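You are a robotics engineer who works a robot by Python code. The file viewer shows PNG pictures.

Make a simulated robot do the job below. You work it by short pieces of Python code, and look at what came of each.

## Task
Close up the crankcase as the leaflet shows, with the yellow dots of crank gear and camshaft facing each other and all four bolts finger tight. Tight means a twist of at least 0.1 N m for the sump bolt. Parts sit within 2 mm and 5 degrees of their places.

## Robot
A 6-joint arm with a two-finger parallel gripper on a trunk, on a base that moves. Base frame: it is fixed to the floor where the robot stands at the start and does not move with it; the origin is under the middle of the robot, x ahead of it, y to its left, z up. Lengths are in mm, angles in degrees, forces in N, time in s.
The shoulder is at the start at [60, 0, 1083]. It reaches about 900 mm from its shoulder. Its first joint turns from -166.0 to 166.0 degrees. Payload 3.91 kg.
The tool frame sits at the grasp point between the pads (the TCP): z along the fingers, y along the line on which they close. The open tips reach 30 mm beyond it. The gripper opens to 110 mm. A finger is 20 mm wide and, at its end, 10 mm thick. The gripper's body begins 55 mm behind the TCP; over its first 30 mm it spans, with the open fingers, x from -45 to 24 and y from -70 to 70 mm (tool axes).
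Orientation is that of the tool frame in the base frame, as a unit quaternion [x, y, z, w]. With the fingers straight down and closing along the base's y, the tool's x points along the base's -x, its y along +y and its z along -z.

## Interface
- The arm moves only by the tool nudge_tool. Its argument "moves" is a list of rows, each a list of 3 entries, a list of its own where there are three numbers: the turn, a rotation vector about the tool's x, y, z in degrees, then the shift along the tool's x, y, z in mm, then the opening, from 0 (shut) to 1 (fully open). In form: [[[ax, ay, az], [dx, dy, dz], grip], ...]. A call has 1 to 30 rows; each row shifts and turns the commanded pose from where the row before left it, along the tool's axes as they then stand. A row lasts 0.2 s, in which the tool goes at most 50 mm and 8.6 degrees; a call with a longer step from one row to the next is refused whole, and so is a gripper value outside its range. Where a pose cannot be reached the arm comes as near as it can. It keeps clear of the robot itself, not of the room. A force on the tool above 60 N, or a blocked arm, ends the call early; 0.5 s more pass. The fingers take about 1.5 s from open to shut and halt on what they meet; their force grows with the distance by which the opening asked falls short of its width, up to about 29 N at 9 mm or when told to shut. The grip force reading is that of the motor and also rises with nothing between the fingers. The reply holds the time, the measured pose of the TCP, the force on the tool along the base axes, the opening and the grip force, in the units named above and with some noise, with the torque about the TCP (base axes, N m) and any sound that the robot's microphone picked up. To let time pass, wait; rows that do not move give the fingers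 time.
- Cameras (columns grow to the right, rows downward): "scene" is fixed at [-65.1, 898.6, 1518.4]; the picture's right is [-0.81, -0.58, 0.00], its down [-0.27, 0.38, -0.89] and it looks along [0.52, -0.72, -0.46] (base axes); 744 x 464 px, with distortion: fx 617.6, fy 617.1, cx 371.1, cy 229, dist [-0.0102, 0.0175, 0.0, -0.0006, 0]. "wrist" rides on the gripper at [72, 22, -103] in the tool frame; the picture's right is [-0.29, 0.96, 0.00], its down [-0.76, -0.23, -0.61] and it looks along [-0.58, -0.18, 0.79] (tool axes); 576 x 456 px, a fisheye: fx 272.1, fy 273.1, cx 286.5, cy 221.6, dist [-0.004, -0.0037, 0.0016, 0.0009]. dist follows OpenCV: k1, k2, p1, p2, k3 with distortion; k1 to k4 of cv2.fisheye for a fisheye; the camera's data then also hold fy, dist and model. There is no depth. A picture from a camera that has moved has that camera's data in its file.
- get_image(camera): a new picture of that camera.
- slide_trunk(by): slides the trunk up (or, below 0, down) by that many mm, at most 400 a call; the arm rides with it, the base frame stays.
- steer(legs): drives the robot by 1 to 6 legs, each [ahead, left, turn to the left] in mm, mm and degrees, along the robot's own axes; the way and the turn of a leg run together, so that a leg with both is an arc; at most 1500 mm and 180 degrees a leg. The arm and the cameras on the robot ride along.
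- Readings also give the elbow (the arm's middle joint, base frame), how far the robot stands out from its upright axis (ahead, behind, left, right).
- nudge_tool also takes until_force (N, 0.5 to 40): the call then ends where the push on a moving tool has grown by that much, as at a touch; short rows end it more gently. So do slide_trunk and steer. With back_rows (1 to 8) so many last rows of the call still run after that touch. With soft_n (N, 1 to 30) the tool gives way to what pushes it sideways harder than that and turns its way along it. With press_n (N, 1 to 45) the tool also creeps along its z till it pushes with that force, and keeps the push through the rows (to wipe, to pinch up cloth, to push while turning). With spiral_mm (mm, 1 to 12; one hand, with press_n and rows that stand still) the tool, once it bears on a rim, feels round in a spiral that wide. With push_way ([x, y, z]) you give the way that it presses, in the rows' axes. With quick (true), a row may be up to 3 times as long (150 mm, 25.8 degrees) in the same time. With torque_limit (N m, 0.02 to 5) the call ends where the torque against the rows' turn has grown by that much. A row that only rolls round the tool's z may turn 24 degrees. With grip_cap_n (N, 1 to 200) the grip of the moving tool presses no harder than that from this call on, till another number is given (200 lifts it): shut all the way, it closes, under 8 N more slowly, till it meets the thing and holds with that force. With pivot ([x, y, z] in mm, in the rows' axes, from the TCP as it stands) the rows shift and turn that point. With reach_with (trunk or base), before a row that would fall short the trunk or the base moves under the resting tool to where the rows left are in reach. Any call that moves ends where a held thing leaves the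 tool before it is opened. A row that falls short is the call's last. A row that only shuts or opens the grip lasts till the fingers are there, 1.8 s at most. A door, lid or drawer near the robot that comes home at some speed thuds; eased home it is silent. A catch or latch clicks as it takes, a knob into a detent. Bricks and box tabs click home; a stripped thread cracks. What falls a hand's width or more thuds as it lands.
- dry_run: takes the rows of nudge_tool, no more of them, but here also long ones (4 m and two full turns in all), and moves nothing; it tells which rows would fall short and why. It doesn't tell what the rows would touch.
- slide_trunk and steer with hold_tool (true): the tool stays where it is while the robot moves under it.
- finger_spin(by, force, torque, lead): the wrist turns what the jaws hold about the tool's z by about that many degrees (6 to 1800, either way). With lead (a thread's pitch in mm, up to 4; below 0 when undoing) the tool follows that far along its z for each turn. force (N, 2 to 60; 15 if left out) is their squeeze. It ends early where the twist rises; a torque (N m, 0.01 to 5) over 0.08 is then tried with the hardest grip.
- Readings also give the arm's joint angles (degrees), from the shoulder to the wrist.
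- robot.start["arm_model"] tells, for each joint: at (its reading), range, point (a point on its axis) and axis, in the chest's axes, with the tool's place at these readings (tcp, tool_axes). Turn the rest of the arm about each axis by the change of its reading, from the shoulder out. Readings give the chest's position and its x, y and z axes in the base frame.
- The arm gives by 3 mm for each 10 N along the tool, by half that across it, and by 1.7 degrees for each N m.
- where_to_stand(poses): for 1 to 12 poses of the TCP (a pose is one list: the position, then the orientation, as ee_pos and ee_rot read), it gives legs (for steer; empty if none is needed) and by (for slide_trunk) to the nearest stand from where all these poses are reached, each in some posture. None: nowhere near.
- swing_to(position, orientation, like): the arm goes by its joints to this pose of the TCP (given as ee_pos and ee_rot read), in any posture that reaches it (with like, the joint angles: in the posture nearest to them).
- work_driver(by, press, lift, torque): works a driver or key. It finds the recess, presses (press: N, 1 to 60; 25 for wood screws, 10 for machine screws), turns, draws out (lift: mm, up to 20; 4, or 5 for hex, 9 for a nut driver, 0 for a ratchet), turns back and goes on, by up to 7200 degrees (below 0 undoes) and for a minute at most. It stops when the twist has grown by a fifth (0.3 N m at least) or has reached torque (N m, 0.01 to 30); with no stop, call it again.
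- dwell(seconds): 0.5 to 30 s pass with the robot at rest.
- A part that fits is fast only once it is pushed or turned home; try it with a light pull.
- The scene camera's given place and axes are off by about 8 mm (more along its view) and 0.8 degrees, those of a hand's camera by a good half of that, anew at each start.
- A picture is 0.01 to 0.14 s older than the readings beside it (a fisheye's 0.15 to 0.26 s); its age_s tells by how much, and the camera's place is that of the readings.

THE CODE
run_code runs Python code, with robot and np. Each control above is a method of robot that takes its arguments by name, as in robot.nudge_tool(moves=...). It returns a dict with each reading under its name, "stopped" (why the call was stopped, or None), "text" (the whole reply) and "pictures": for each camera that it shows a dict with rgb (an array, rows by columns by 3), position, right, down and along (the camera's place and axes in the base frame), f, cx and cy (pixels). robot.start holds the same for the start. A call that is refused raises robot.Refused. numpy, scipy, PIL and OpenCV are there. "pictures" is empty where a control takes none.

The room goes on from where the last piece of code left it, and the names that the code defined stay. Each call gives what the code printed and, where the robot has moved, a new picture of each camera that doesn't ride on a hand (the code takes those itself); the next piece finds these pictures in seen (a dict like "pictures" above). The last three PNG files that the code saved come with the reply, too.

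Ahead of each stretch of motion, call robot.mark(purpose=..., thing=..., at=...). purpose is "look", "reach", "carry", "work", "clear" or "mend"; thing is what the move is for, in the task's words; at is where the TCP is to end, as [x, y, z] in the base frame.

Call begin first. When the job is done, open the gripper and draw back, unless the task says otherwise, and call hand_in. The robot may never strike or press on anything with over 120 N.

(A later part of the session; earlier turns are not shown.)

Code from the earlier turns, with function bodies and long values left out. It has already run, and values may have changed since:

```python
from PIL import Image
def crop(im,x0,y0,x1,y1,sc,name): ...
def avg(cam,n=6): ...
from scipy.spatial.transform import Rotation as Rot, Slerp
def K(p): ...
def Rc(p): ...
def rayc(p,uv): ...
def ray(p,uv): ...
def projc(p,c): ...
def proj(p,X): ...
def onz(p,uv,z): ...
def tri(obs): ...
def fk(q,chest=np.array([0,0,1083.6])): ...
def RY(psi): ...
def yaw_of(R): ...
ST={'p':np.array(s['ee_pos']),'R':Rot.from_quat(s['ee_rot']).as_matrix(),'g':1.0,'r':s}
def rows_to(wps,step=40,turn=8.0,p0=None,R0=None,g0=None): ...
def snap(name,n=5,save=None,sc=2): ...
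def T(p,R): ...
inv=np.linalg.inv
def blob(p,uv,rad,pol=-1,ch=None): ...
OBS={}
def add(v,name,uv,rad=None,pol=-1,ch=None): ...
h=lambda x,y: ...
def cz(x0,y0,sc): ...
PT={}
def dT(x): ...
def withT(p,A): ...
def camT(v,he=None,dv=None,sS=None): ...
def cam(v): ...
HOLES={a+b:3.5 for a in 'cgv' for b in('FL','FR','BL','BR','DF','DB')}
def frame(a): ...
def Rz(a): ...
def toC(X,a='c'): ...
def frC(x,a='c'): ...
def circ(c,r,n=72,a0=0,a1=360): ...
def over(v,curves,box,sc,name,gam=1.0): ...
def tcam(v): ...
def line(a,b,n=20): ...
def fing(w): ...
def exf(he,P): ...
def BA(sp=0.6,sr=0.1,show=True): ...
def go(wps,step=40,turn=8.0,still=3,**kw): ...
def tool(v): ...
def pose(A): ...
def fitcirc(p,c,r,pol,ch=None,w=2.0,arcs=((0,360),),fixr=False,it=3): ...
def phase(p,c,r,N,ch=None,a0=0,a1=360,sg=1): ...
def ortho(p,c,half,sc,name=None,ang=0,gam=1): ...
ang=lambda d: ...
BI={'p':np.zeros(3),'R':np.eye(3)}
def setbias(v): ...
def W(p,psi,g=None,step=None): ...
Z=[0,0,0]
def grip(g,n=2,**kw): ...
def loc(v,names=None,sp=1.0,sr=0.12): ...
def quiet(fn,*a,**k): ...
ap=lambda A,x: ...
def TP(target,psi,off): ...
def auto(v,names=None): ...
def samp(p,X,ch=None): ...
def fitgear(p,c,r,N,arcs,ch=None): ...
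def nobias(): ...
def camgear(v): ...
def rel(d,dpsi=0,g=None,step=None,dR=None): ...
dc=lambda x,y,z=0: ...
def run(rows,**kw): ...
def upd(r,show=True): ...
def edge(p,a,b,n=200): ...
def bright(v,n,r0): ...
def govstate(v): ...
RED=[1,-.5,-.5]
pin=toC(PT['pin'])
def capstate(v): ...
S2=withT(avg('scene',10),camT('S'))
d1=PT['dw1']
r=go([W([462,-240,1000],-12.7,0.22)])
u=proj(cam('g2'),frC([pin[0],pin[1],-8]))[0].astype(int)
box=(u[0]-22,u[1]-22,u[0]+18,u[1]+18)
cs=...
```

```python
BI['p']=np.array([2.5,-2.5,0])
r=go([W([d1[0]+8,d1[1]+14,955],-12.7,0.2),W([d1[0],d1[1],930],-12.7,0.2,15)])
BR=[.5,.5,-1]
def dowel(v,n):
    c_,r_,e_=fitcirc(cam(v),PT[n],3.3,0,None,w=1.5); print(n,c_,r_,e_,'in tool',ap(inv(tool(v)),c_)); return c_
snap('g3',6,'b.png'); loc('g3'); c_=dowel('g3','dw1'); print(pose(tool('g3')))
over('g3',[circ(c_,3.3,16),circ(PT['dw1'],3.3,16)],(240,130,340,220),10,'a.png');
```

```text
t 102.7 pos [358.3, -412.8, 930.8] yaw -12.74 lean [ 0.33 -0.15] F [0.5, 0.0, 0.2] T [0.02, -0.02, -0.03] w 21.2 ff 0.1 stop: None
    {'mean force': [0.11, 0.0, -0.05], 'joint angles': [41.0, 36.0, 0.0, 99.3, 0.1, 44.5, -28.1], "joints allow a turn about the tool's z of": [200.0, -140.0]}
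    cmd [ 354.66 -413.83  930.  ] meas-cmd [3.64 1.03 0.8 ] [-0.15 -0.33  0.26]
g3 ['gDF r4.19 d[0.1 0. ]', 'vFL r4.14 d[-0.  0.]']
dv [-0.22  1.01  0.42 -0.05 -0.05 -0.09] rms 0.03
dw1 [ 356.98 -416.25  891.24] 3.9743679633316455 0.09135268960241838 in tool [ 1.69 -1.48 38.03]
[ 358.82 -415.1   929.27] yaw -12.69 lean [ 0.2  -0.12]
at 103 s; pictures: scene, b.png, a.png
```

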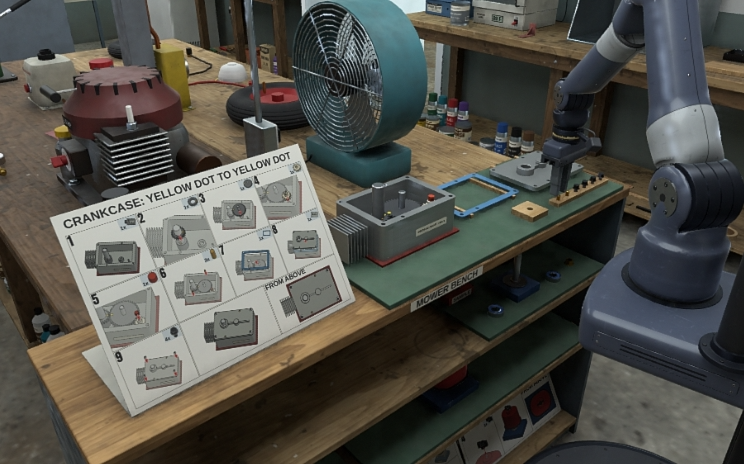

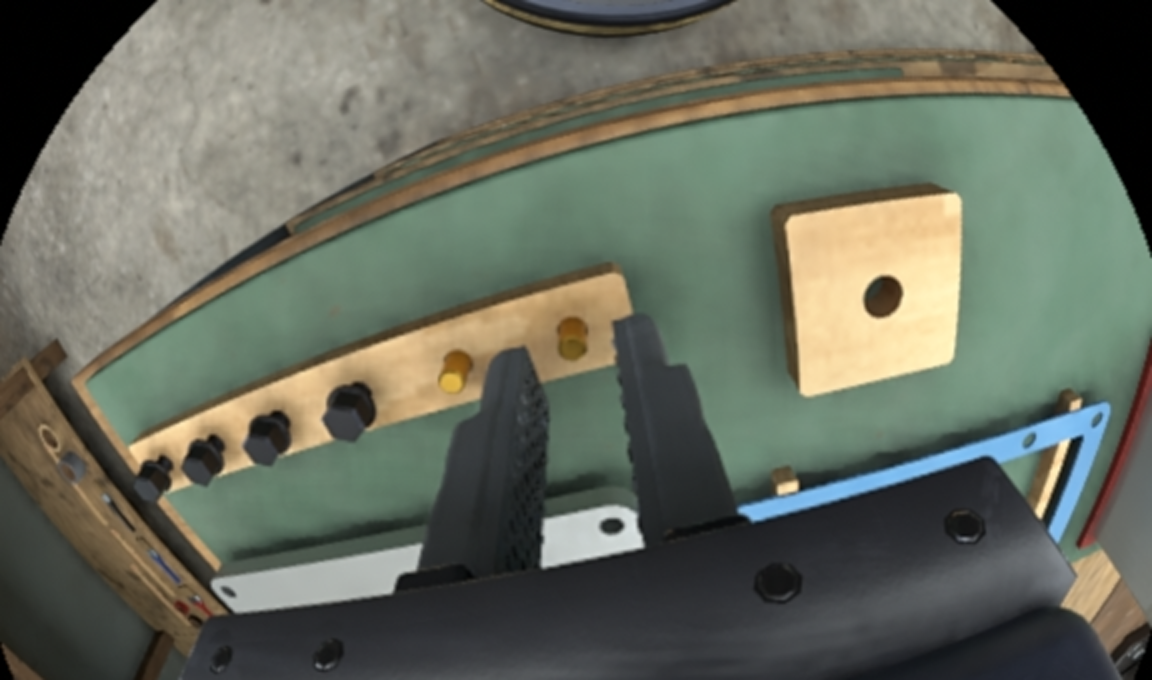

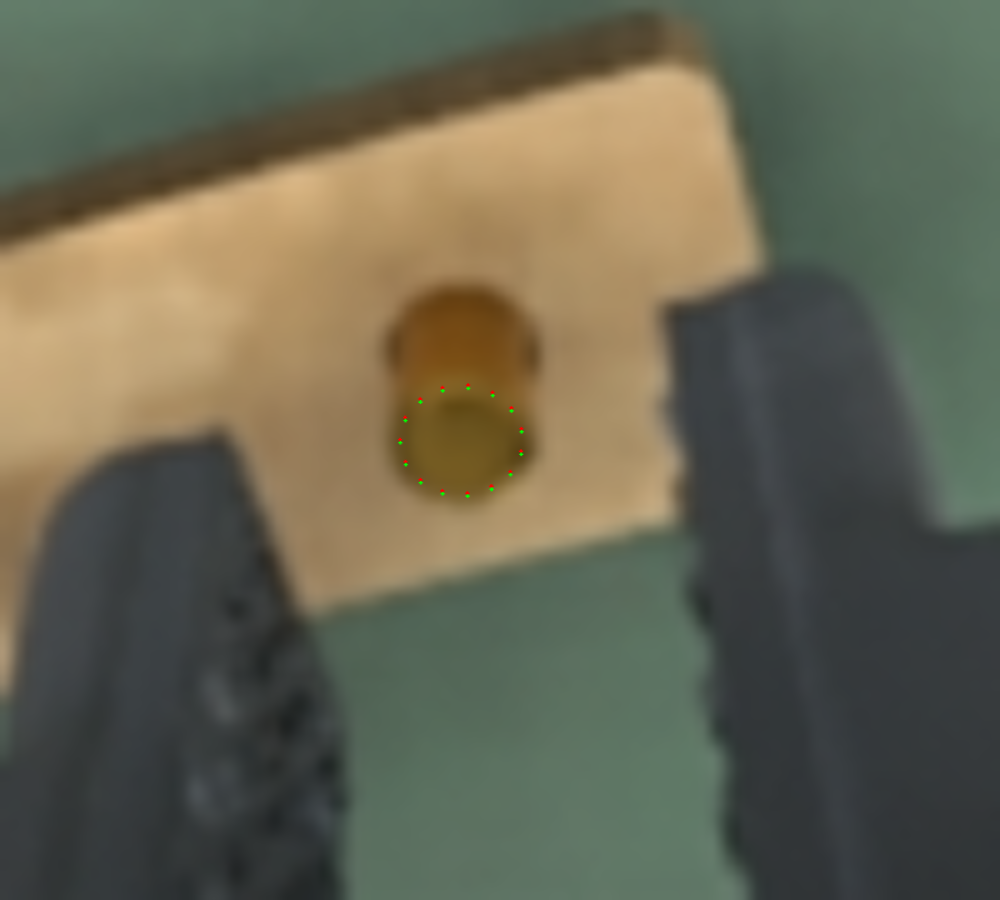

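```python
def reg(v,names=()):
    quiet(loc,v)
    for n in names:
        if n=='ctop': quiet(bright,v,n,5.8)
        elif n=='dw2':
            c_,r_,e_=fitcirc(cam(v),PT[n],3.0,-1,[0,1,-.6],w=1.6)
            if e_<.15 and 2.5<r_<3.6: OBS[(v,n)]=proj(cam(v),c_)[0]
    loc(v); print('>>',pose(tool(v)))
d=np.array([d1[0],d1[1]+.35,914.5])-tool('g3')[:3,3]; d[:2]*=.85
r=go([rel(d,0,0.2,8)]); snap('g4',4); reg('g4',['dw2']); o=ap(inv(tool('g4')),d1); print(o)
assert abs(o[0])<2.5 and abs(o[1])<2.5 and 21<o[2]<26
r=run(([[Z,[0,(o[1]+.35)*.8,0],0.2]] if abs(o[1]+.35)>.7 else [])+[[Z,Z,0.0],[Z,Z,0.0],[Z,Z,0.0]])
snap('g5',6); reg('g5',['dw2']); o=ap(inv(tool('g5')),d1); print(o)
over(tcam('g5'),[circ([o[0],-.35,o[2]],3.7,16),circ([o[0],-.35,o[2]+12],3.7,16)],(250,140,330,220),12,'a.png',.7);
```

```text
t 103.8 pos [355.3, -415.5, 915.2] yaw -12.74 lean [ 0.23 -0.03] F [0.9, -0.4, -0.7] T [0.01, -0.02, 0.0] w 21.2 ff 0.0 stop: None
    {'mean force': [-0.14, -0.18, -0.25], 'joint angles': [41.3, 37.9, 0.0, 99.7, 0.1, 42.2, -28.5], "joints allow a turn about the tool's z of": [200.0, -140.0]}
    cmd [ 353.24 -414.58  915.23] meas-cmd [ 2.06 -0.92 -0.03] [-0.03 -0.23  0.26]
g4 ['gFL r4.09 d[0.2 0.1]']
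dv [-0.12 -0.35  0.72  0.   -0.05 -0.03] rms 0.05
>> [ 357.57 -415.04  914.6 ] yaw -12.78 lean [ 0.11 -0.1 ]
[ 0.17 -1.32 23.36]
t 104.9 pos [356.6, -416.3, 916.5] yaw -12.74 lean [ 0.23 -0.03] F [-0.3, -0.1, -0.2] T [0.03, -0.02, -0.02] w 6.7 ff 29.1 stop: None
    {'mean force': [-0.1, 0.15, -0.02], 'joint angles': [41.3, 37.9, 0.0, 99.5, 0.1, 42.4, -28.4], "joints allow a turn about the tool's z of": [200.0, -140.0]}
    cmd [ 353.07 -415.34  915.23] meas-cmd [ 3.53 -0.96  1.27] [-0.03 -0.23  0.26]
g5 ['gDF r4.27 d[0. 0.]']
dv [ 0.83 -0.29  1.69  0.01 -0.02 -0.02] rms 0.02
>> [ 358.06 -415.72  914.81] yaw -12.76 lean [ 0.08 -0.05]
[ 0.78 -0.78 23.57]
at 105 s; pictures: scene, a.png
```

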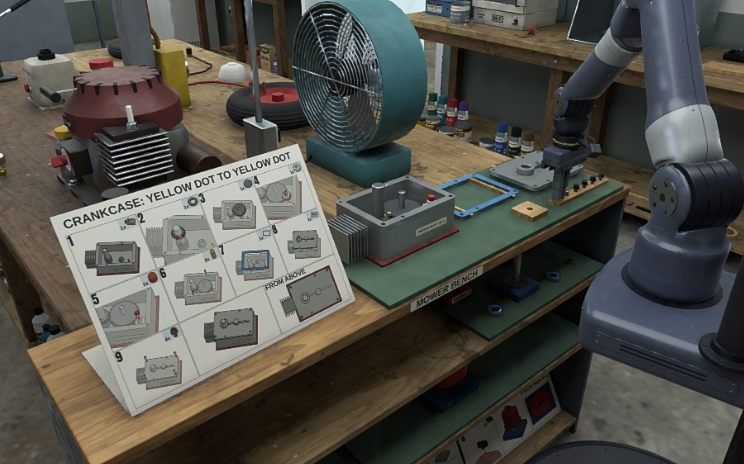

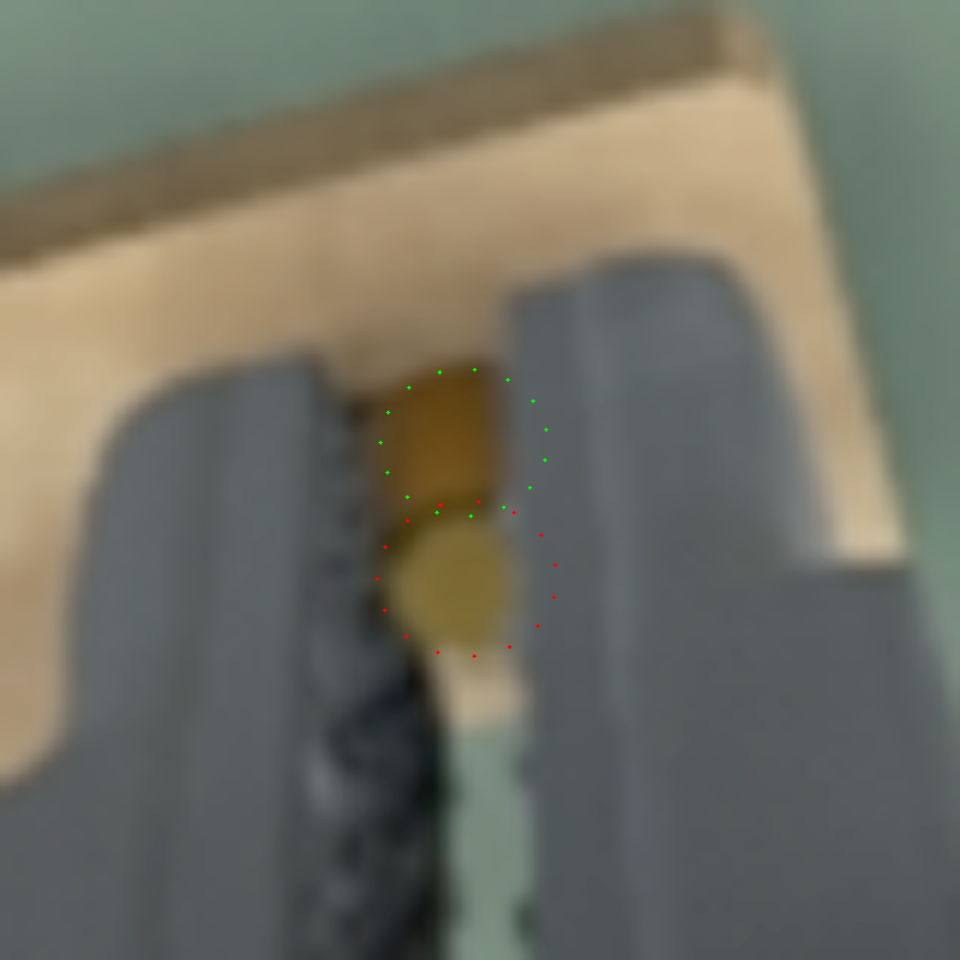

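```python
DW=np.array([0.8,-.35,44.5]); hF=PT['cDF']; psi=-12.7; nobias(); BI['p']=np.array([1.8,1.0,0]); BI['R']=Rot.from_rotvec(np.radians([-.15,-.25,.3])).as_matrix()
P=TP(hF+[0,0,12],psi,DW); robot.mark(purpose='carry',thing='dowel',at=[P[0],P[1],988])
r=go([rel([0,0,20],0,0,10),W([375,-375,985],psi,0),W([440,-230,1025],psi,0),W(P+[-4,-15,14],psi,0),W(P,psi,0,10)])
snap('g6',8,'b.png'); reg('g6',['ctop']); print(toC(ap(tool('g6'),DW)),toC(hF))
over(tcam('g6'),[circ([.8,-.35,23.6],3.7,16),circ(DW,3.7,16),circ(ap(inv(tool('g6')),hF),3.9,16)],(250,130,330,210),12,'a.png',.7)
S2=withT(avg('scene',8),camT('S')); u=proj(S2,hF)[0].astype(int); over(S2,[circ(ap(tool('g6'),DW),3.7,12)],(u[0]-15,u[1]-25,u[0]+15,u[1]+5),28,'c.png');
```

```text
t 109.8 pos [525.6, -9.0, 1012.7] yaw -12.74 lean [ 0.22 -0.14] F [0.0, -0.1, 0.2] T [0.02, -0.02, -0.01] w 6.7 ff 28.5 stop: None
    {'mean force': [-0.22, 0.1, -0.01], 'joint angles': [-16.2, 38.2, 0.0, 76.9, -0.2, 64.6, 29.3], "joints allow a turn about the tool's z of": [140.0, -200.0]}
    cmd [ 524.78  -10.   1011.71] meas-cmd [0.82 1.   0.99] [-0.29 -0.46  0.26]
g6 ['cFL r4.33 d[ 0. -0.]', 'cFR r4.23 d[-0.  0.]']
dv [ 1.21 -0.65 -0.35  0.03  0.06 -0.03] rms 0.01
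>> [ 525.86   -7.97 1011.29] yaw -12.72 lean [ 0.04 -0.08]
[-67.9   45.65  11.64] [-67.01  44.86   0.06]
at 110 s; pictures: scene, b.png, a.png, c.png
```

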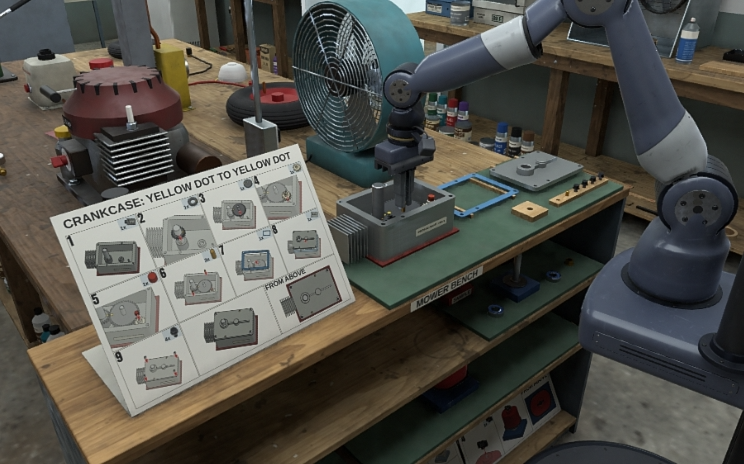

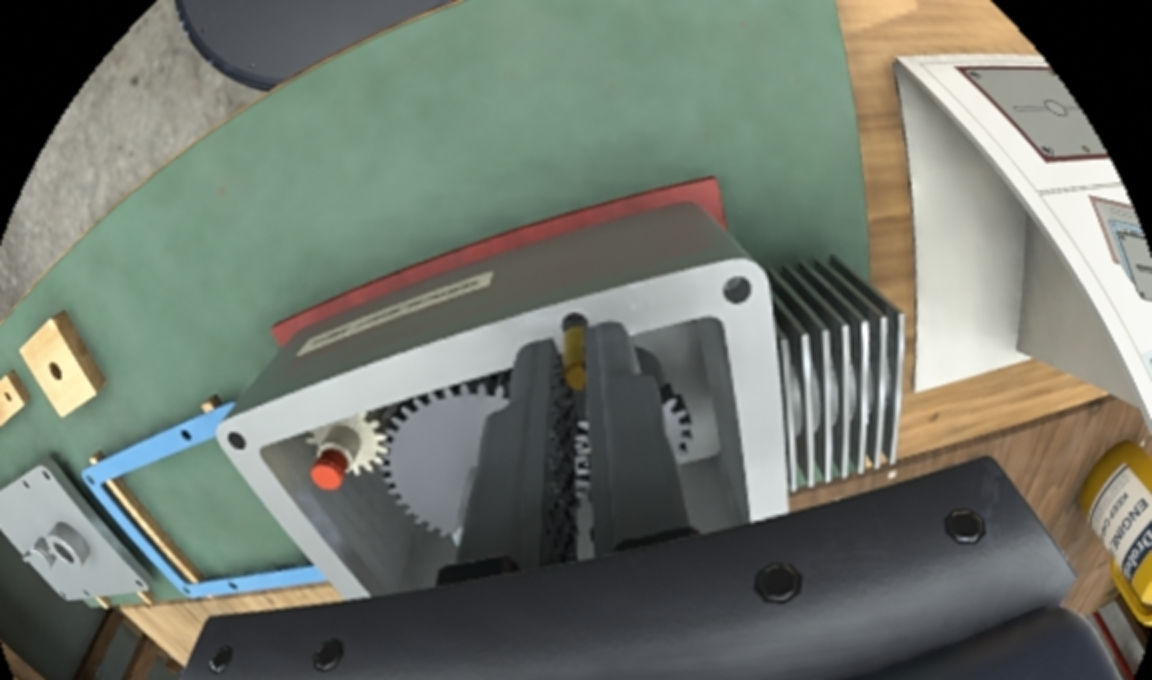

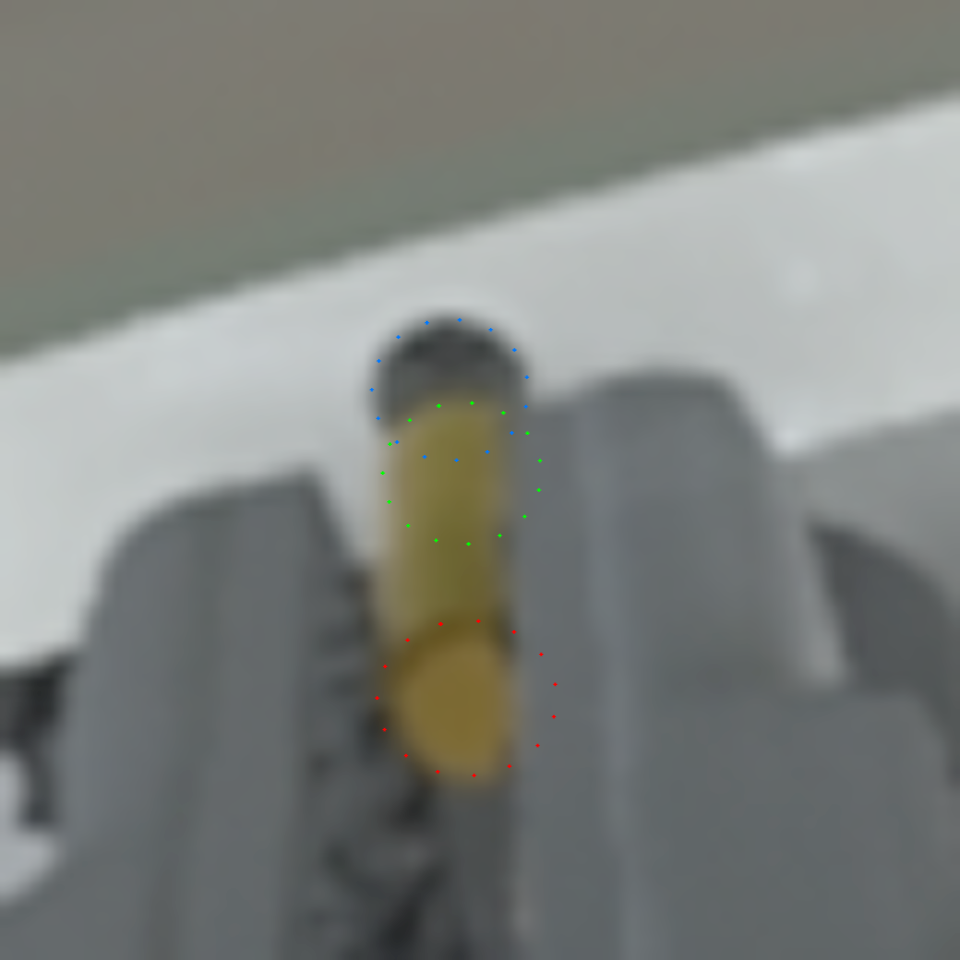

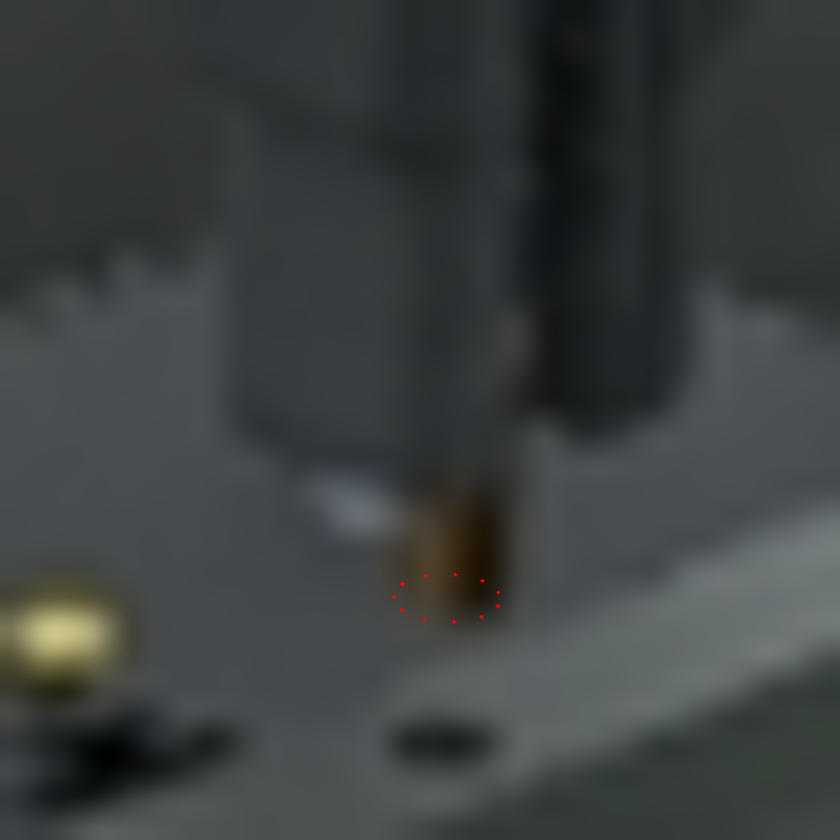

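```python
def reg(v,names=(),part=None):
    quiet(loc,v)
    for n in names:
        if n=='ctop': quiet(bright,v,n,5.8)
        elif n=='dw2':
            c_,r_,e_=fitcirc(cam(v),PT[n],3.0,-1,[0,1,-.6],w=1.6)
            if e_<.15 and 2.5<r_<3.6: OBS[(v,n)]=proj(cam(v),c_)[0]
    if part:
        az=ang(cam(v)['position']-PT[part]); c_,r_,e_=fitcirc(cam(v),PT[part],HOLES[part]+.05,1,w=1.2,arcs=((az-70,az+85),),fixr=True)
        print('part',part,(c_-PT[part])[:2],e_)
        if e_<.1: OBS[(v,part)]=proj(cam(v),c_)[0]
    loc(v); print('>>',pose(tool(v)))
DW=np.array([0.7,-.35,45.5]); reg('g6',part='cDF')
d=hF+[0,0,3.5]-ap(tool('g6'),DW); d[:2]*=.85
r=go([rel(d,0,0,4)]); snap('g7',5); reg('g7',part='cDF'); print(toC(ap(tool('g7'),DW))-toC(hF))
```

```text
part cDF [ 0.05 -0.01] 0.05751337625273356
g6 ['cFL r4.33 d[-0. -0.]', 'cFR r4.23 d[-0.  0.]']
dv [ 1.19 -0.67 -0.36  0.03  0.06 -0.03] rms 0.03
>> [ 525.84   -7.97 1011.28] yaw -12.72 lean [ 0.04 -0.08]
t 110.9 pos [526.7, -9.2, 1004.2] yaw -12.74 lean [ 0.22 -0.14] F [-0.1, -0.5, 0.8] T [0.02, 0.01, -0.03] w 6.7 ff 29.1 stop: None
    {'mean force': [-0.01, -0.01, -0.21], 'joint angles': [-16.1, 38.9, 0.0, 77.2, -0.2, 63.7, 29.2], "joints allow a turn about the tool's z of": [140.0, -200.0]}
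    cmd [ 525.3   -10.8  1004.63] meas-cmd [ 1.4   1.6  -0.43] [-0.29 -0.46  0.26]
part cDF [ 0.04 -0.11] 0.038628846865707576
g7 ['cFL r4.31 d[-0.  0.]', 'cFR r4.11 d[-0.   0.1]']
dv [ 0.22  0.64 -0.1  -0.04 -0.04 -0.03] rms 0.05
>> [ 526.32   -9.96 1004.4 ] yaw -12.72 lean [ 0.27 -0.18]
[ 0.29 -1.09  3.69]
at 111 s; pictures: scene
```

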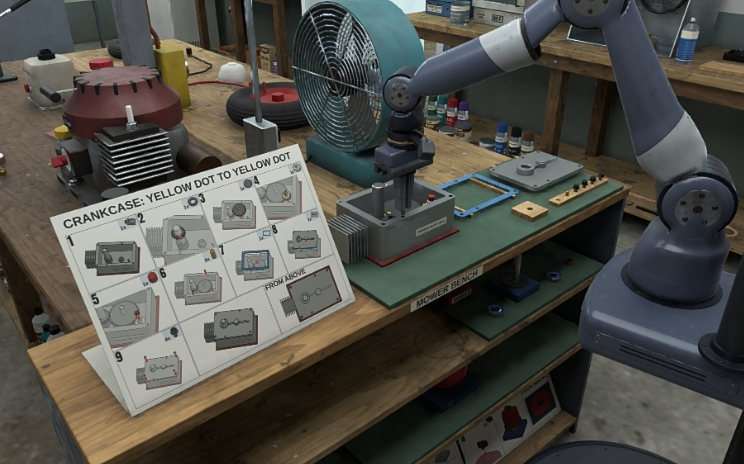

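```python
r=go([rel(dc(-.15,.65,-2),0,0,2)],still=3); snap('g8',4); reg('g8',part='cDF'); e=toC(ap(tool('g8'),DW))-toC(hF); print(e)
r=go([rel(dc(-e[0]*.6,-e[1]*.6,-1),0,0,1.5),rel(dc(-e[0]*.6,-e[1]*.6,-19),0,0,2)],until_force=7)
snap('g9',4); reg('g9'); print(toC(ap(tool('g9'),DW))-toC(hF))
over(tcam('g9'),[circ([.7,-.35,23.6],3.7,16),circ(ap(inv(tool('g9')),hF),3.9,16)],(250,130,330,210),12,'a.png',.7);
```

```text
t 112.0 pos [525.8, -9.6, 1002.2] yaw -12.74 lean [ 0.22 -0.14] F [-0.2, -0.7, 0.0] T [0.0, 0.01, 0.01] w 6.7 ff 28.8 stop: None
    {'mean force': [0.17, -0.22, 0.08], 'joint angles': [-16.1, 39.1, 0.0, 77.3, -0.2, 63.4, 29.2], "joints allow a turn about the tool's z of": [140.0, -200.0]}
    cmd [ 525.3   -10.13 1002.63] meas-cmd [ 0.5   0.53 -0.43] [-0.29 -0.46  0.26]
part cDF [-0.04 -0.12] 0.08702264225666578
g8 ['cFL r4.30 d[0. 0.]', 'cFR r4.08 d[0. 0.]']
dv [-0.03 -1.03  0.52  0.02 -0.05  0.  ] rms 0.04
>> [ 526.65   -9.54 1002.02] yaw -12.74 lean [ 0.04 -0.18]
[ 0.34 -0.65  1.31]
t 114.7 pos [525.9, -8.1, 989.5] yaw -12.74 lean [ 0.22 -0.14] F [-0.6, -0.4, 0.7] T [-0.02, 0.0, 0.02] w 6.7 ff 29.2 stop: stopped in row 11: the force on the tool changed by as much as was asked; the commanded pose now lies on the row's line, as far along as the tool got
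    {'joint angles': [-16.3, 40.2, 0.0, 78.1, -0.2, 61.5, 29.3], "joints allow a turn about the tool's z of": [140.0, -200.0]}
    cmd [525.18  -9.71 989.5 ] meas-cmd [0.72 1.61 0.  ] [-0.29 -0.46  0.26]
g9 ['cFL r4.32 d[0. 0.]', 'cFR r4.14 d[-0.  0.]']
dv [-0.17  0.24  0.33 -0.02  0.02 -0.11] rms 0.02
>> [526.08  -8.73 988.47] yaw -12.69 lean [ 0.16 -0.17]
[ -0.3    0.04 -12.24]
at 115 s; pictures: scene, a.png
```

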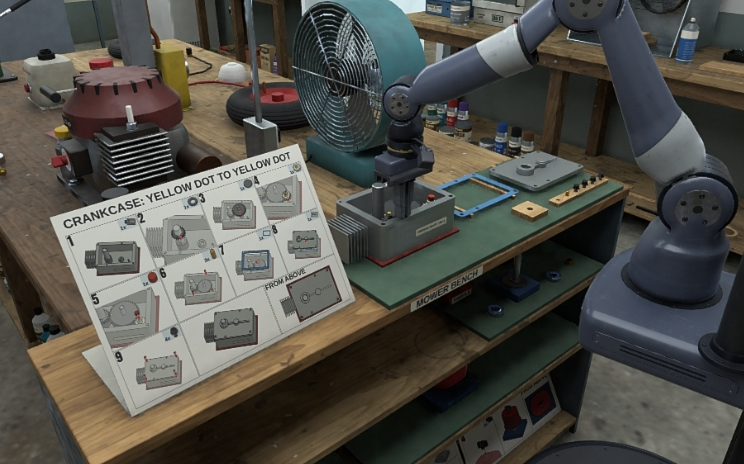

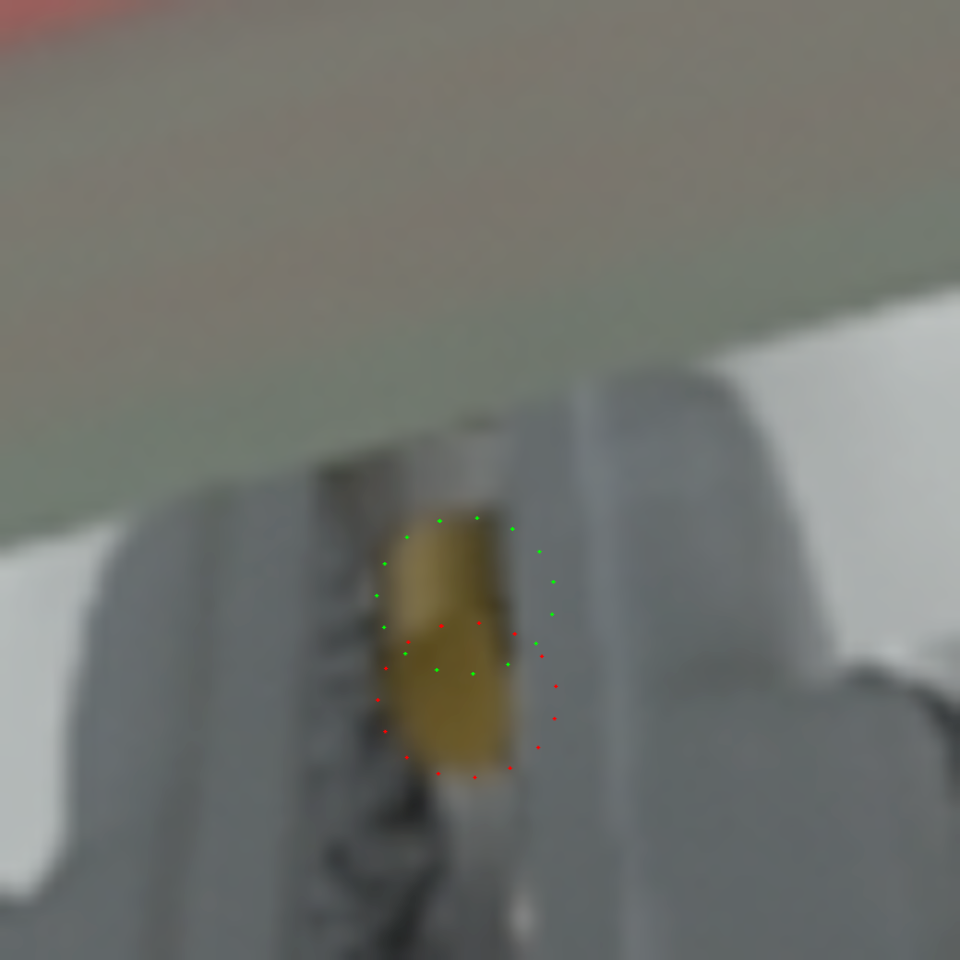

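```python
robot.mark(purpose='work',thing='dowel',at=[526,-9,988])
r=run([[Z,[0,0,2.3],0]]*3+[[Z,Z,0]]*3); snap('g10',3); quiet(reg,'g10'); e=toC(ap(tool('g10'),DW))-toC(hF); print(e)
assert e[2]>-13.2
robot.mark(purpose='clear',thing='dowel',at=[526,-9,1015])
r=run([[Z,[0,0,-6],0],[Z,Z,0.19]])
d2=PT['dw2']; robot.mark(purpose='reach',thing='second dowel',at=[d2[0],d2[1],914.5]); BI['p']=np.array([4.0,-1.5,-.6])
r=go([rel([0,0,28],0,0.19,14),W([470,-170,1015],psi,0.19)]); snap('g11',6); 
r=go([W([380,-400,985],psi,0.19),W([d2[0]+3,d2[1]+5,945],psi,0.19,30),W([d2[0],d2[1],928],psi,0.19,10)])
snap('h1',6,'b.png'); reg('h1'); c_=dowel('h1','dw2')
reg('g11',['ctop']); u=proj(cam('g11'),hF)[0].astype(int); over('g11',[circ(hF+[0,0,10],3,12),circ(hF,3.9,12)],(u[0]-25,u[1]-20,min(576,u[0]+25),u[1]+20),20,'a.png');
```

```text
t 115.9 pos [526.1, -8.1, 989.2] yaw -12.86 lean [ 0.33 -0.15] F [-1.6, -1.4, 13.7] T [-0.07, 0.06, 0.01] w 6.7 ff 28.8 stop: None
    {'mean force': [-1.49, -1.25, 14.58], 'joint angles': [-16.3, 40.4, 0.0, 78.0, -0.2, 61.2, 29.3], "joints allow a turn about the tool's z of": [140.0, -200.0]}
    cmd [525.15  -9.69 982.6 ] meas-cmd [0.95 1.59 6.6 ] [-0.3  -0.58  0.14]
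[ -0.06   0.1  -12.62]
t 116.6 pos [525.8, -7.6, 987.5] yaw -12.86 lean [ 0.32 -0.27] F [0.0, 0.5, 0.0] T [0.0, 0.01, -0.03] w 20.8 ff 0.1 stop: None
    {'joint angles': [-16.4, 40.2, 0.0, 78.3, -0.3, 61.1, 29.5], "joints allow a turn about the tool's z of": [140.0, -200.0]}
    cmd [525.18  -9.7  988.6 ] meas-cmd [ 0.62  2.1  -1.1 ] [-0.42 -0.57  0.14]
t 118.7 pos [465.5, -168.2, 1014.1] yaw -12.86 lean [ 0.33 -0.15] F [-0.1, -0.2, 0.0] T [-0.01, -0.01, -0.01] w 20.8 ff 0.1 stop: None
    {'mean force': [-0.2, -0.61, 0.0], 'joint angles': [2.7, 27.6, 0.0, 93.6, -0.1, 58.4, 10.3], "joints allow a turn about the tool's z of": [160.0, -180.0]}
    cmd [ 466.  -168.5 1015.6] meas-cmd [-0.5  0.3 -1.5] [-0.3  -0.58  0.14]
t 122.4 pos [348.1, -450.7, 928.8] yaw -12.86 lean [ 0.33 -0.15] F [-0.3, 0.6, -0.7] T [-0.02, 0.0, 0.02] w 20.8 ff 0.0 stop: None
    {'mean force': [-0.07, 0.02, 0.1], 'joint angles': [45.6, 38.0, 0.0, 95.9, 0.3, 45.7, -32.8], "joints allow a turn about the tool's z of": [200.0, -140.0]}
    cmd [ 344.98 -449.66  928.6 ] meas-cmd [ 3.12 -1.04  0.2 ] [-0.3  -0.58  0.14]
h1 ['vFR r4.10 d[ 0.1 -0.1]', 'vDF r3.89 d[-0.1  0. ]']
dv [-0.9  -0.55  0.74  0.04 -0.11  0.03] rms 0.05
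>> [ 348.93 -450.82  927.66] yaw -12.75 lean [ 0.18 -0.11]
dw2 [ 348.87 -451.12  891.1 ] 4.092881111426443 0.09900922260981004 in tool [ 0.13 -0.26 36.56]
g11 ['cFL r4.12 d[-0.  0.]', 'gBL r4.14 d[ 0.1 -0.2]', 'gDF r3.83 d[0.  0.1]', 'vBR r3.72 d[ 0.4 -1.3]']
dv [-0.53  0.69  0.67  0.08  0.    0.03] rms 0.09
>> [ 466.96 -166.88 1013.6 ] yaw -12.71 lean [ 0.3  -0.07]
at 122 s; pictures: scene, b.png, a.png
```

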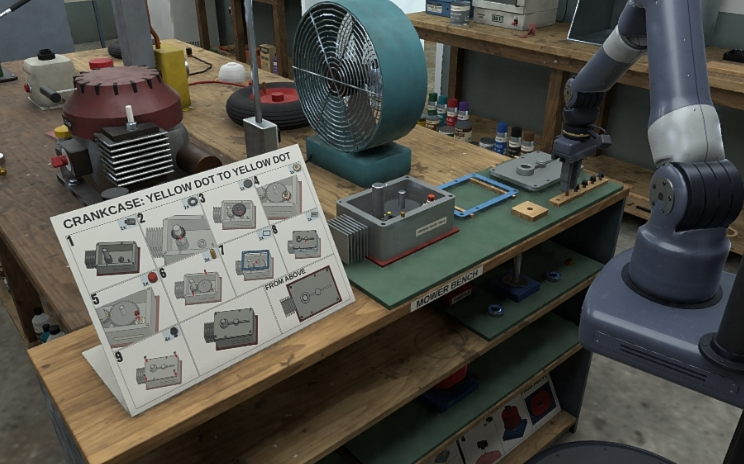

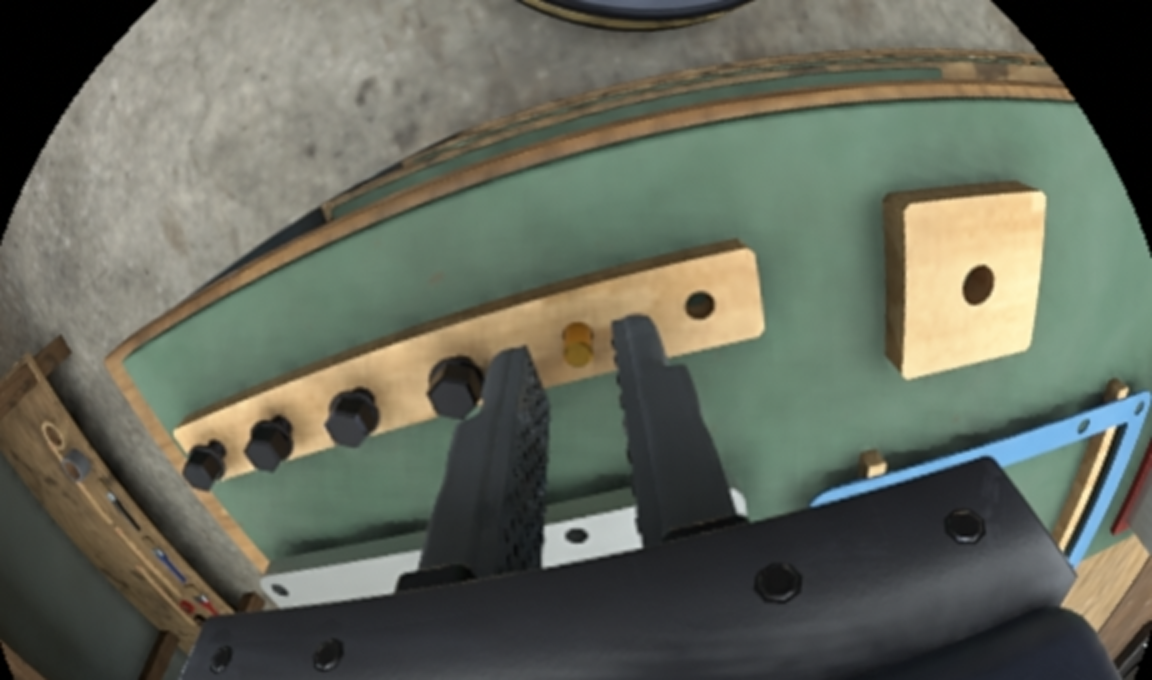

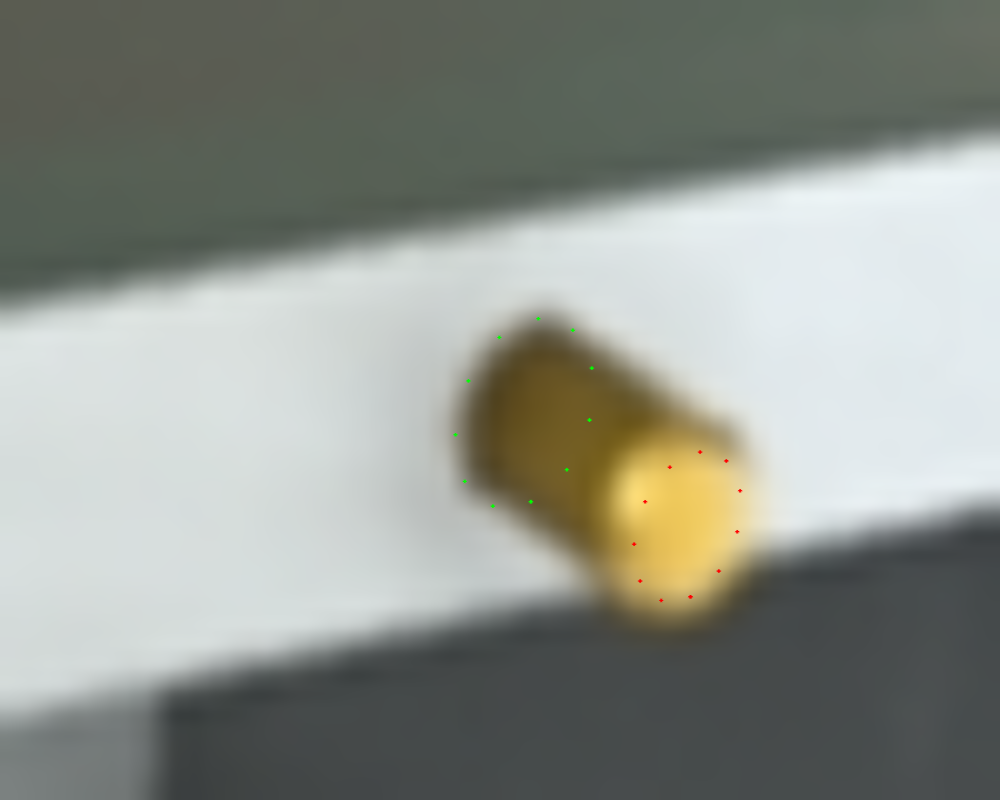

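```python
HOLES.pop('cDF',None); HOLES.pop('bore',None); HOLES.pop('gov',None)
r=go([rel([0,0,-13.2],0,0.19,7)]); snap('h2',4); reg('h2'); c_=dowel('h2','dw2'); o=ap(inv(tool('h2')),c_)
assert abs(o[0])<2.5 and abs(o[1])<2.5 and 21<o[2]<26
r=run(([[Z,[0,(o[1]+.35)*.7,0],0.19]] if abs(o[1]+.35)>.8 else [])+[[Z,Z,0.0],[Z,Z,0.0],[Z,Z,0.0]])
snap('h3',5); reg('h3'); o=ap(inv(tool('h3')),d2); print(o)
assert 5.5<r['gripper_width']<8
DW=np.array([o[0],-.35,o[2]+22]); hB=PT['cDB']; BI['p']=np.array([1.2,.8,0]); BI['R']=Rot.from_rotvec(np.radians([-.25,-.4,.25])).as_matrix()
P=TP(hB+[0,0,9],psi,DW); robot.mark(purpose='carry',thing='second dowel',at=[P[0],P[1],988])
r=go([rel([0,0,20],0,0,10),W([385,-410,985],psi,0),W([500,-270,1025],psi,0),W(P+[-14,-16,16],psi,0),W(P,psi,0,10)])
snap('h4',8,'b.png'); reg('h4',['ctop'],part='cDB'); print(toC(ap(tool('h4'),DW))-toC(hB))
Image.fromarray(np.hstack([over(tcam('h4'),[circ(DW-[0,0,22],3.7,16),circ(DW,3.7,16),circ(ap(inv(tool('h4')),hB),3.9,16)],(265,140,315,210),14,None,.7),over(tcam('g6'),[circ([.55,-.35,23.5],3.7,16),circ([.55,-.35,45.5],3.7,16)],(265,140,315,210),14,None,.7)])).save('a.png')
```

```text
t 123.5 pos [348.9, -446.9, 915.5] yaw -12.86 lean [ 0.33 -0.15] F [-0.7, -0.6, 0.6] T [-0.01, 0.01, -0.02] w 20.8 ff 0.0 stop: None
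    {'mean force': [0.01, 0.52, 0.06], 'joint angles': [45.4, 39.6, 0.0, 96.3, 0.3, 43.7, -32.7], "joints allow a turn about the tool's z of": [200.0, -140.0]}
    cmd [ 344.98 -449.66  915.4 ] meas-cmd [3.92 2.76 0.1 ] [-0.3  -0.58  0.14]
no points
>> [ 350.69 -447.24  915.64] yaw -12.75 lean [ 0.27 -0.05]
dw2 [ 351.25 -450.97  891.1 ] 3.45862029865851 0.17644089262913076 in tool [-1.25 -3.53 24.54]
Traceback (most recent call last):
  File "code65", line 3, in <module>
    assert abs(o[0])<2.5 and abs(o[1])<2.5 and 21<o[2]<26
           ^^^^^^^^^^^^^^^^^^^^^^^^^^^^^^^^^^^^^^^^^^^^^^
AssertionError
at 124 s; pictures: scene
```

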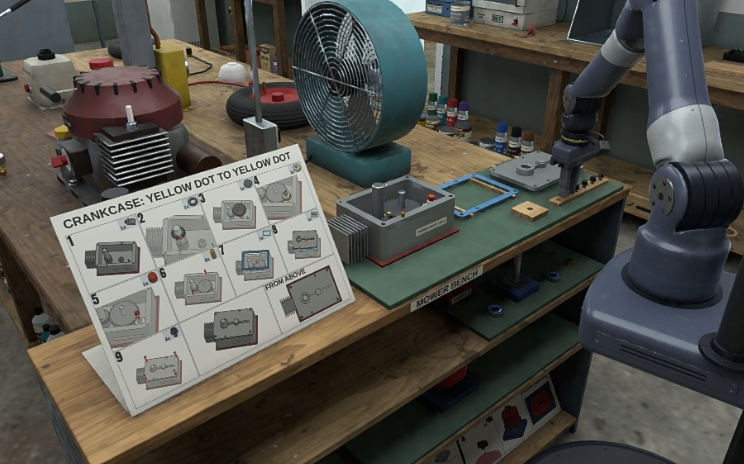

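```python
print(ST['r']['text'])
c_,r_,e_=fitcirc(cam('h1'),PT['dw1']+[0,0,-12],4.2,1,w=1.5); print(c_,r_,e_); PT['r1']=c_; HOLES['r1']=r_
reg('h2'); c_=dowel('h2','dw2'); print(ap(inv(tool('h2')),d2))
over('h2',[circ(d2,3.7,16),circ(PT['r1'],4.2,16)]+[circ(PT[k],4,12) for k in('gDF','gFL','vFR','vDF')],(100,110,576,330),3,'a.png');
```

```text
t: 123.5
ee_pos: [348.9, -446.9, 915.5]
ee_rot: [0.112, 0.994, -0.001, 0.003]
wrist_force: [-0.7, -0.6, 0.6]
mean force: [0.01, 0.52, 0.06]
torque: [-0.01, 0.01, -0.02]
gripper_width: 20.8
finger_force: 0.0
joint angles: [45.4, 39.6, 0.0, 96.3, 0.3, 43.7, -32.7]
elbow: [198.6, -298.6, 1382.7]
joints allow a turn about the tool's z of: [200.0, -140.0]
trunk travel left (down, up): [-523.0, 67.0]
robot x, y, heading: [-7.5, -149.5, 0.1]
stands out: [415.0, 296.0, 296.0, 360.0]
chest position: [-8.9, -149.2, 1081.7]
chest axes: [[1.0, 0.0027, -0.0005], [-0.0027, 1.0, 0.0003], [0.0005, -0.0003, 1.0]]
[ 357.58 -416.19  879.24] 4.296124384948247 0.04700458659655826
h2 ['r1 r4.35 d[ 0. -0.]']
dv [-0.96 -1.07  0.9   0.04 -0.09 -0.02] rms 0.01
>> [ 349.82 -448.05  914.22] yaw -12.80 lean [ 0.19 -0.1 ]
dw2 [ 349.64 -451.46  891.1 ] 3.405150955288114 0.17245854968687538 in tool [-0.5  -3.34 23.12]
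[ 0.21 -3.2  23.12]
at 124 s; pictures: a.png
```

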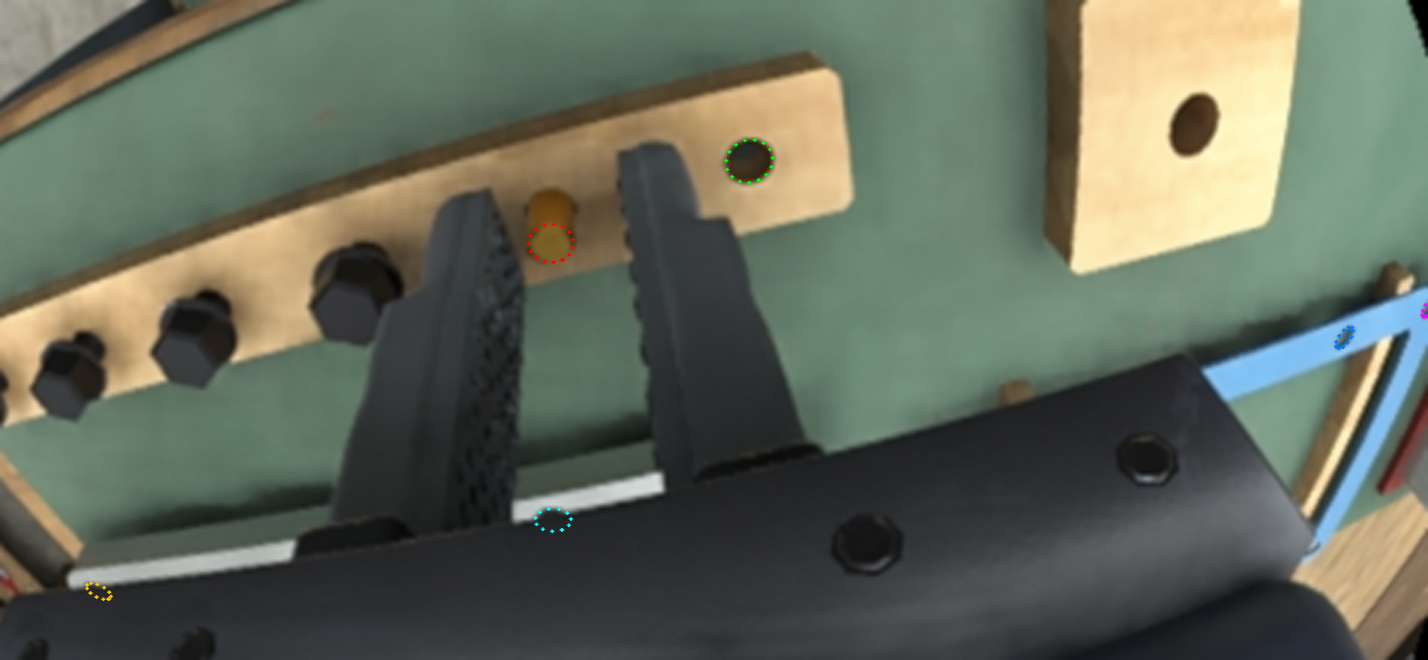

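```python
r=run([[Z,[0,-2.3,0],0.19]]+[[Z,Z,0.19]]*3); snap('h2',3); reg('h2'); o=ap(inv(tool('h2')),d2); print(o)
assert abs(o[0])<2.5 and abs(o[1]+.35)<1.5 and 21<o[2]<26
r=run([[Z,Z,0.0],[Z,Z,0.0],[Z,Z,0.0]])
snap('h3',5); reg('h3'); o=ap(inv(tool('h3')),d2); print(o)
assert 5.5<r['gripper_width']<8
DW=np.array([o[0],-.35,o[2]+22]); hB=PT['cDB']; BI['p']=np.array([1.2,.8,0]); BI['R']=Rot.from_rotvec(np.radians([-.25,-.4,.25])).as_matrix()
P=TP(hB+[0,0,9],psi,DW); robot.mark(purpose='carry',thing='second dowel',at=[P[0],P[1],988])
r=go([rel([0,0,20],0,0,10),W([385,-410,985],psi,0),W([500,-270,1025],psi,0),W(P+[-14,-16,16],psi,0),W(P,psi,0,10)])
snap('h4',8,'b.png'); reg('h4',['ctop'],part='cDB'); print(toC(ap(tool('h4'),DW))-toC(hB))
Image.fromarray(np.hstack([over(tcam('h4'),[circ(DW-[0,0,22],3.7,16),circ(DW,3.7,16),circ(ap(inv(tool('h4')),hB),3.9,16)],(265,140,315,210),14,None,.7),over(tcam('g6'),[circ([.55,-.35,23.5],3.7,16),circ([.55,-.35,45.5],3.7,16)],(265,140,315,210),14,None,.7)])).save('a.png')
```

```text
t 124.4 pos [349.0, -450.7, 914.1] yaw -12.86 lean [ 0.33 -0.15] F [-1.0, -0.8, -0.9] T [0.0, 0.03, 0.05] w 20.8 ff 0.0 stop: None
    {'mean force': [0.38, 0.25, 0.01], 'joint angles': [45.7, 39.7, 0.0, 96.1, 0.3, 43.8, -32.9], "joints allow a turn about the tool's z of": [200.0, -140.0]}
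    cmd [ 344.46 -451.9   915.4 ] meas-cmd [ 4.54  1.2  -1.3 ] [-0.3  -0.58  0.14]
h2 ['r1 r4.39 d[-0.  0.]']
dv [-0.13  0.84 -0.36 -0.02  0.1  -0.29] rms 0.05
>> [ 348.66 -450.5   915.47] yaw -12.49 lean [ 0.32 -0.17]
[-0.31 -0.54 24.37]
t 125.6 pos [348.2, -450.3, 915.4] yaw -12.86 lean [ 0.32 -0.27] F [0.1, -0.7, 0.0] T [-0.05, 0.01, 0.03] w 6.7 ff 29.1 stop: None
    {'mean force': [-0.07, -0.84, 0.3], 'joint angles': [45.7, 39.6, 0.0, 96.2, 0.2, 43.8, -32.8], "joints allow a turn about the tool's z of": [200.0, -140.0]}
    cmd [ 344.46 -451.9   915.4 ] meas-cmd [3.74 1.6  0.  ] [-0.42 -0.57  0.14]
h3 ['r1 r4.38 d[-0. -0.]']
dv [ 1.11  0.38 -0.17 -0.01  0.04  0.01] rms 0.01
>> [ 348.92 -450.2   914.59] yaw -12.74 lean [ 0.22 -0.12]
[-0.17 -0.9  23.49]
t 130.3 pos [639.0, -110.8, 1010.7] yaw -12.86 lean [ 0.33 -0.15] F [-0.6, 0.6, -0.9] T [-0.01, 0.02, -0.01] w 6.7 ff 29.0 stop: None
    {'mean force': [-0.04, -0.06, -0.13], 'joint angles': [-3.5, 52.3, 0.0, 52.1, -0.1, 75.1, 16.5], "joints allow a turn about the tool's z of": [150.0, -180.0]}
    cmd [ 638.6  -112.25 1009.54] meas-cmd [0.4  1.45 1.16] [-0.4  -0.73  0.09]
part cDB [ 0.13 -0.08] 0.04700593601503078
h4 ['cFR r4.32 d[0.2 0. ]', 'cBL r4.31 d[-0.2  0.2]', 'cBR r4.25 d[ 0.  -0.1]', 'gFL r4.05 d[-0.2  0. ]', 'gBL r3.99 d[-0.2 -0.1]', 'gDF r4.01 d[0.  0.1]']
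dv [ 0.71 -1.38  1.48  0.02 -0.04 -0.08] rms 0.14
>> [ 640.13 -109.98 1009.04] yaw -12.72 lean [ 0.27 -0.05]
[0.22 1.51 8.5 ]
at 130 s; pictures: scene, b.png, a.png
```

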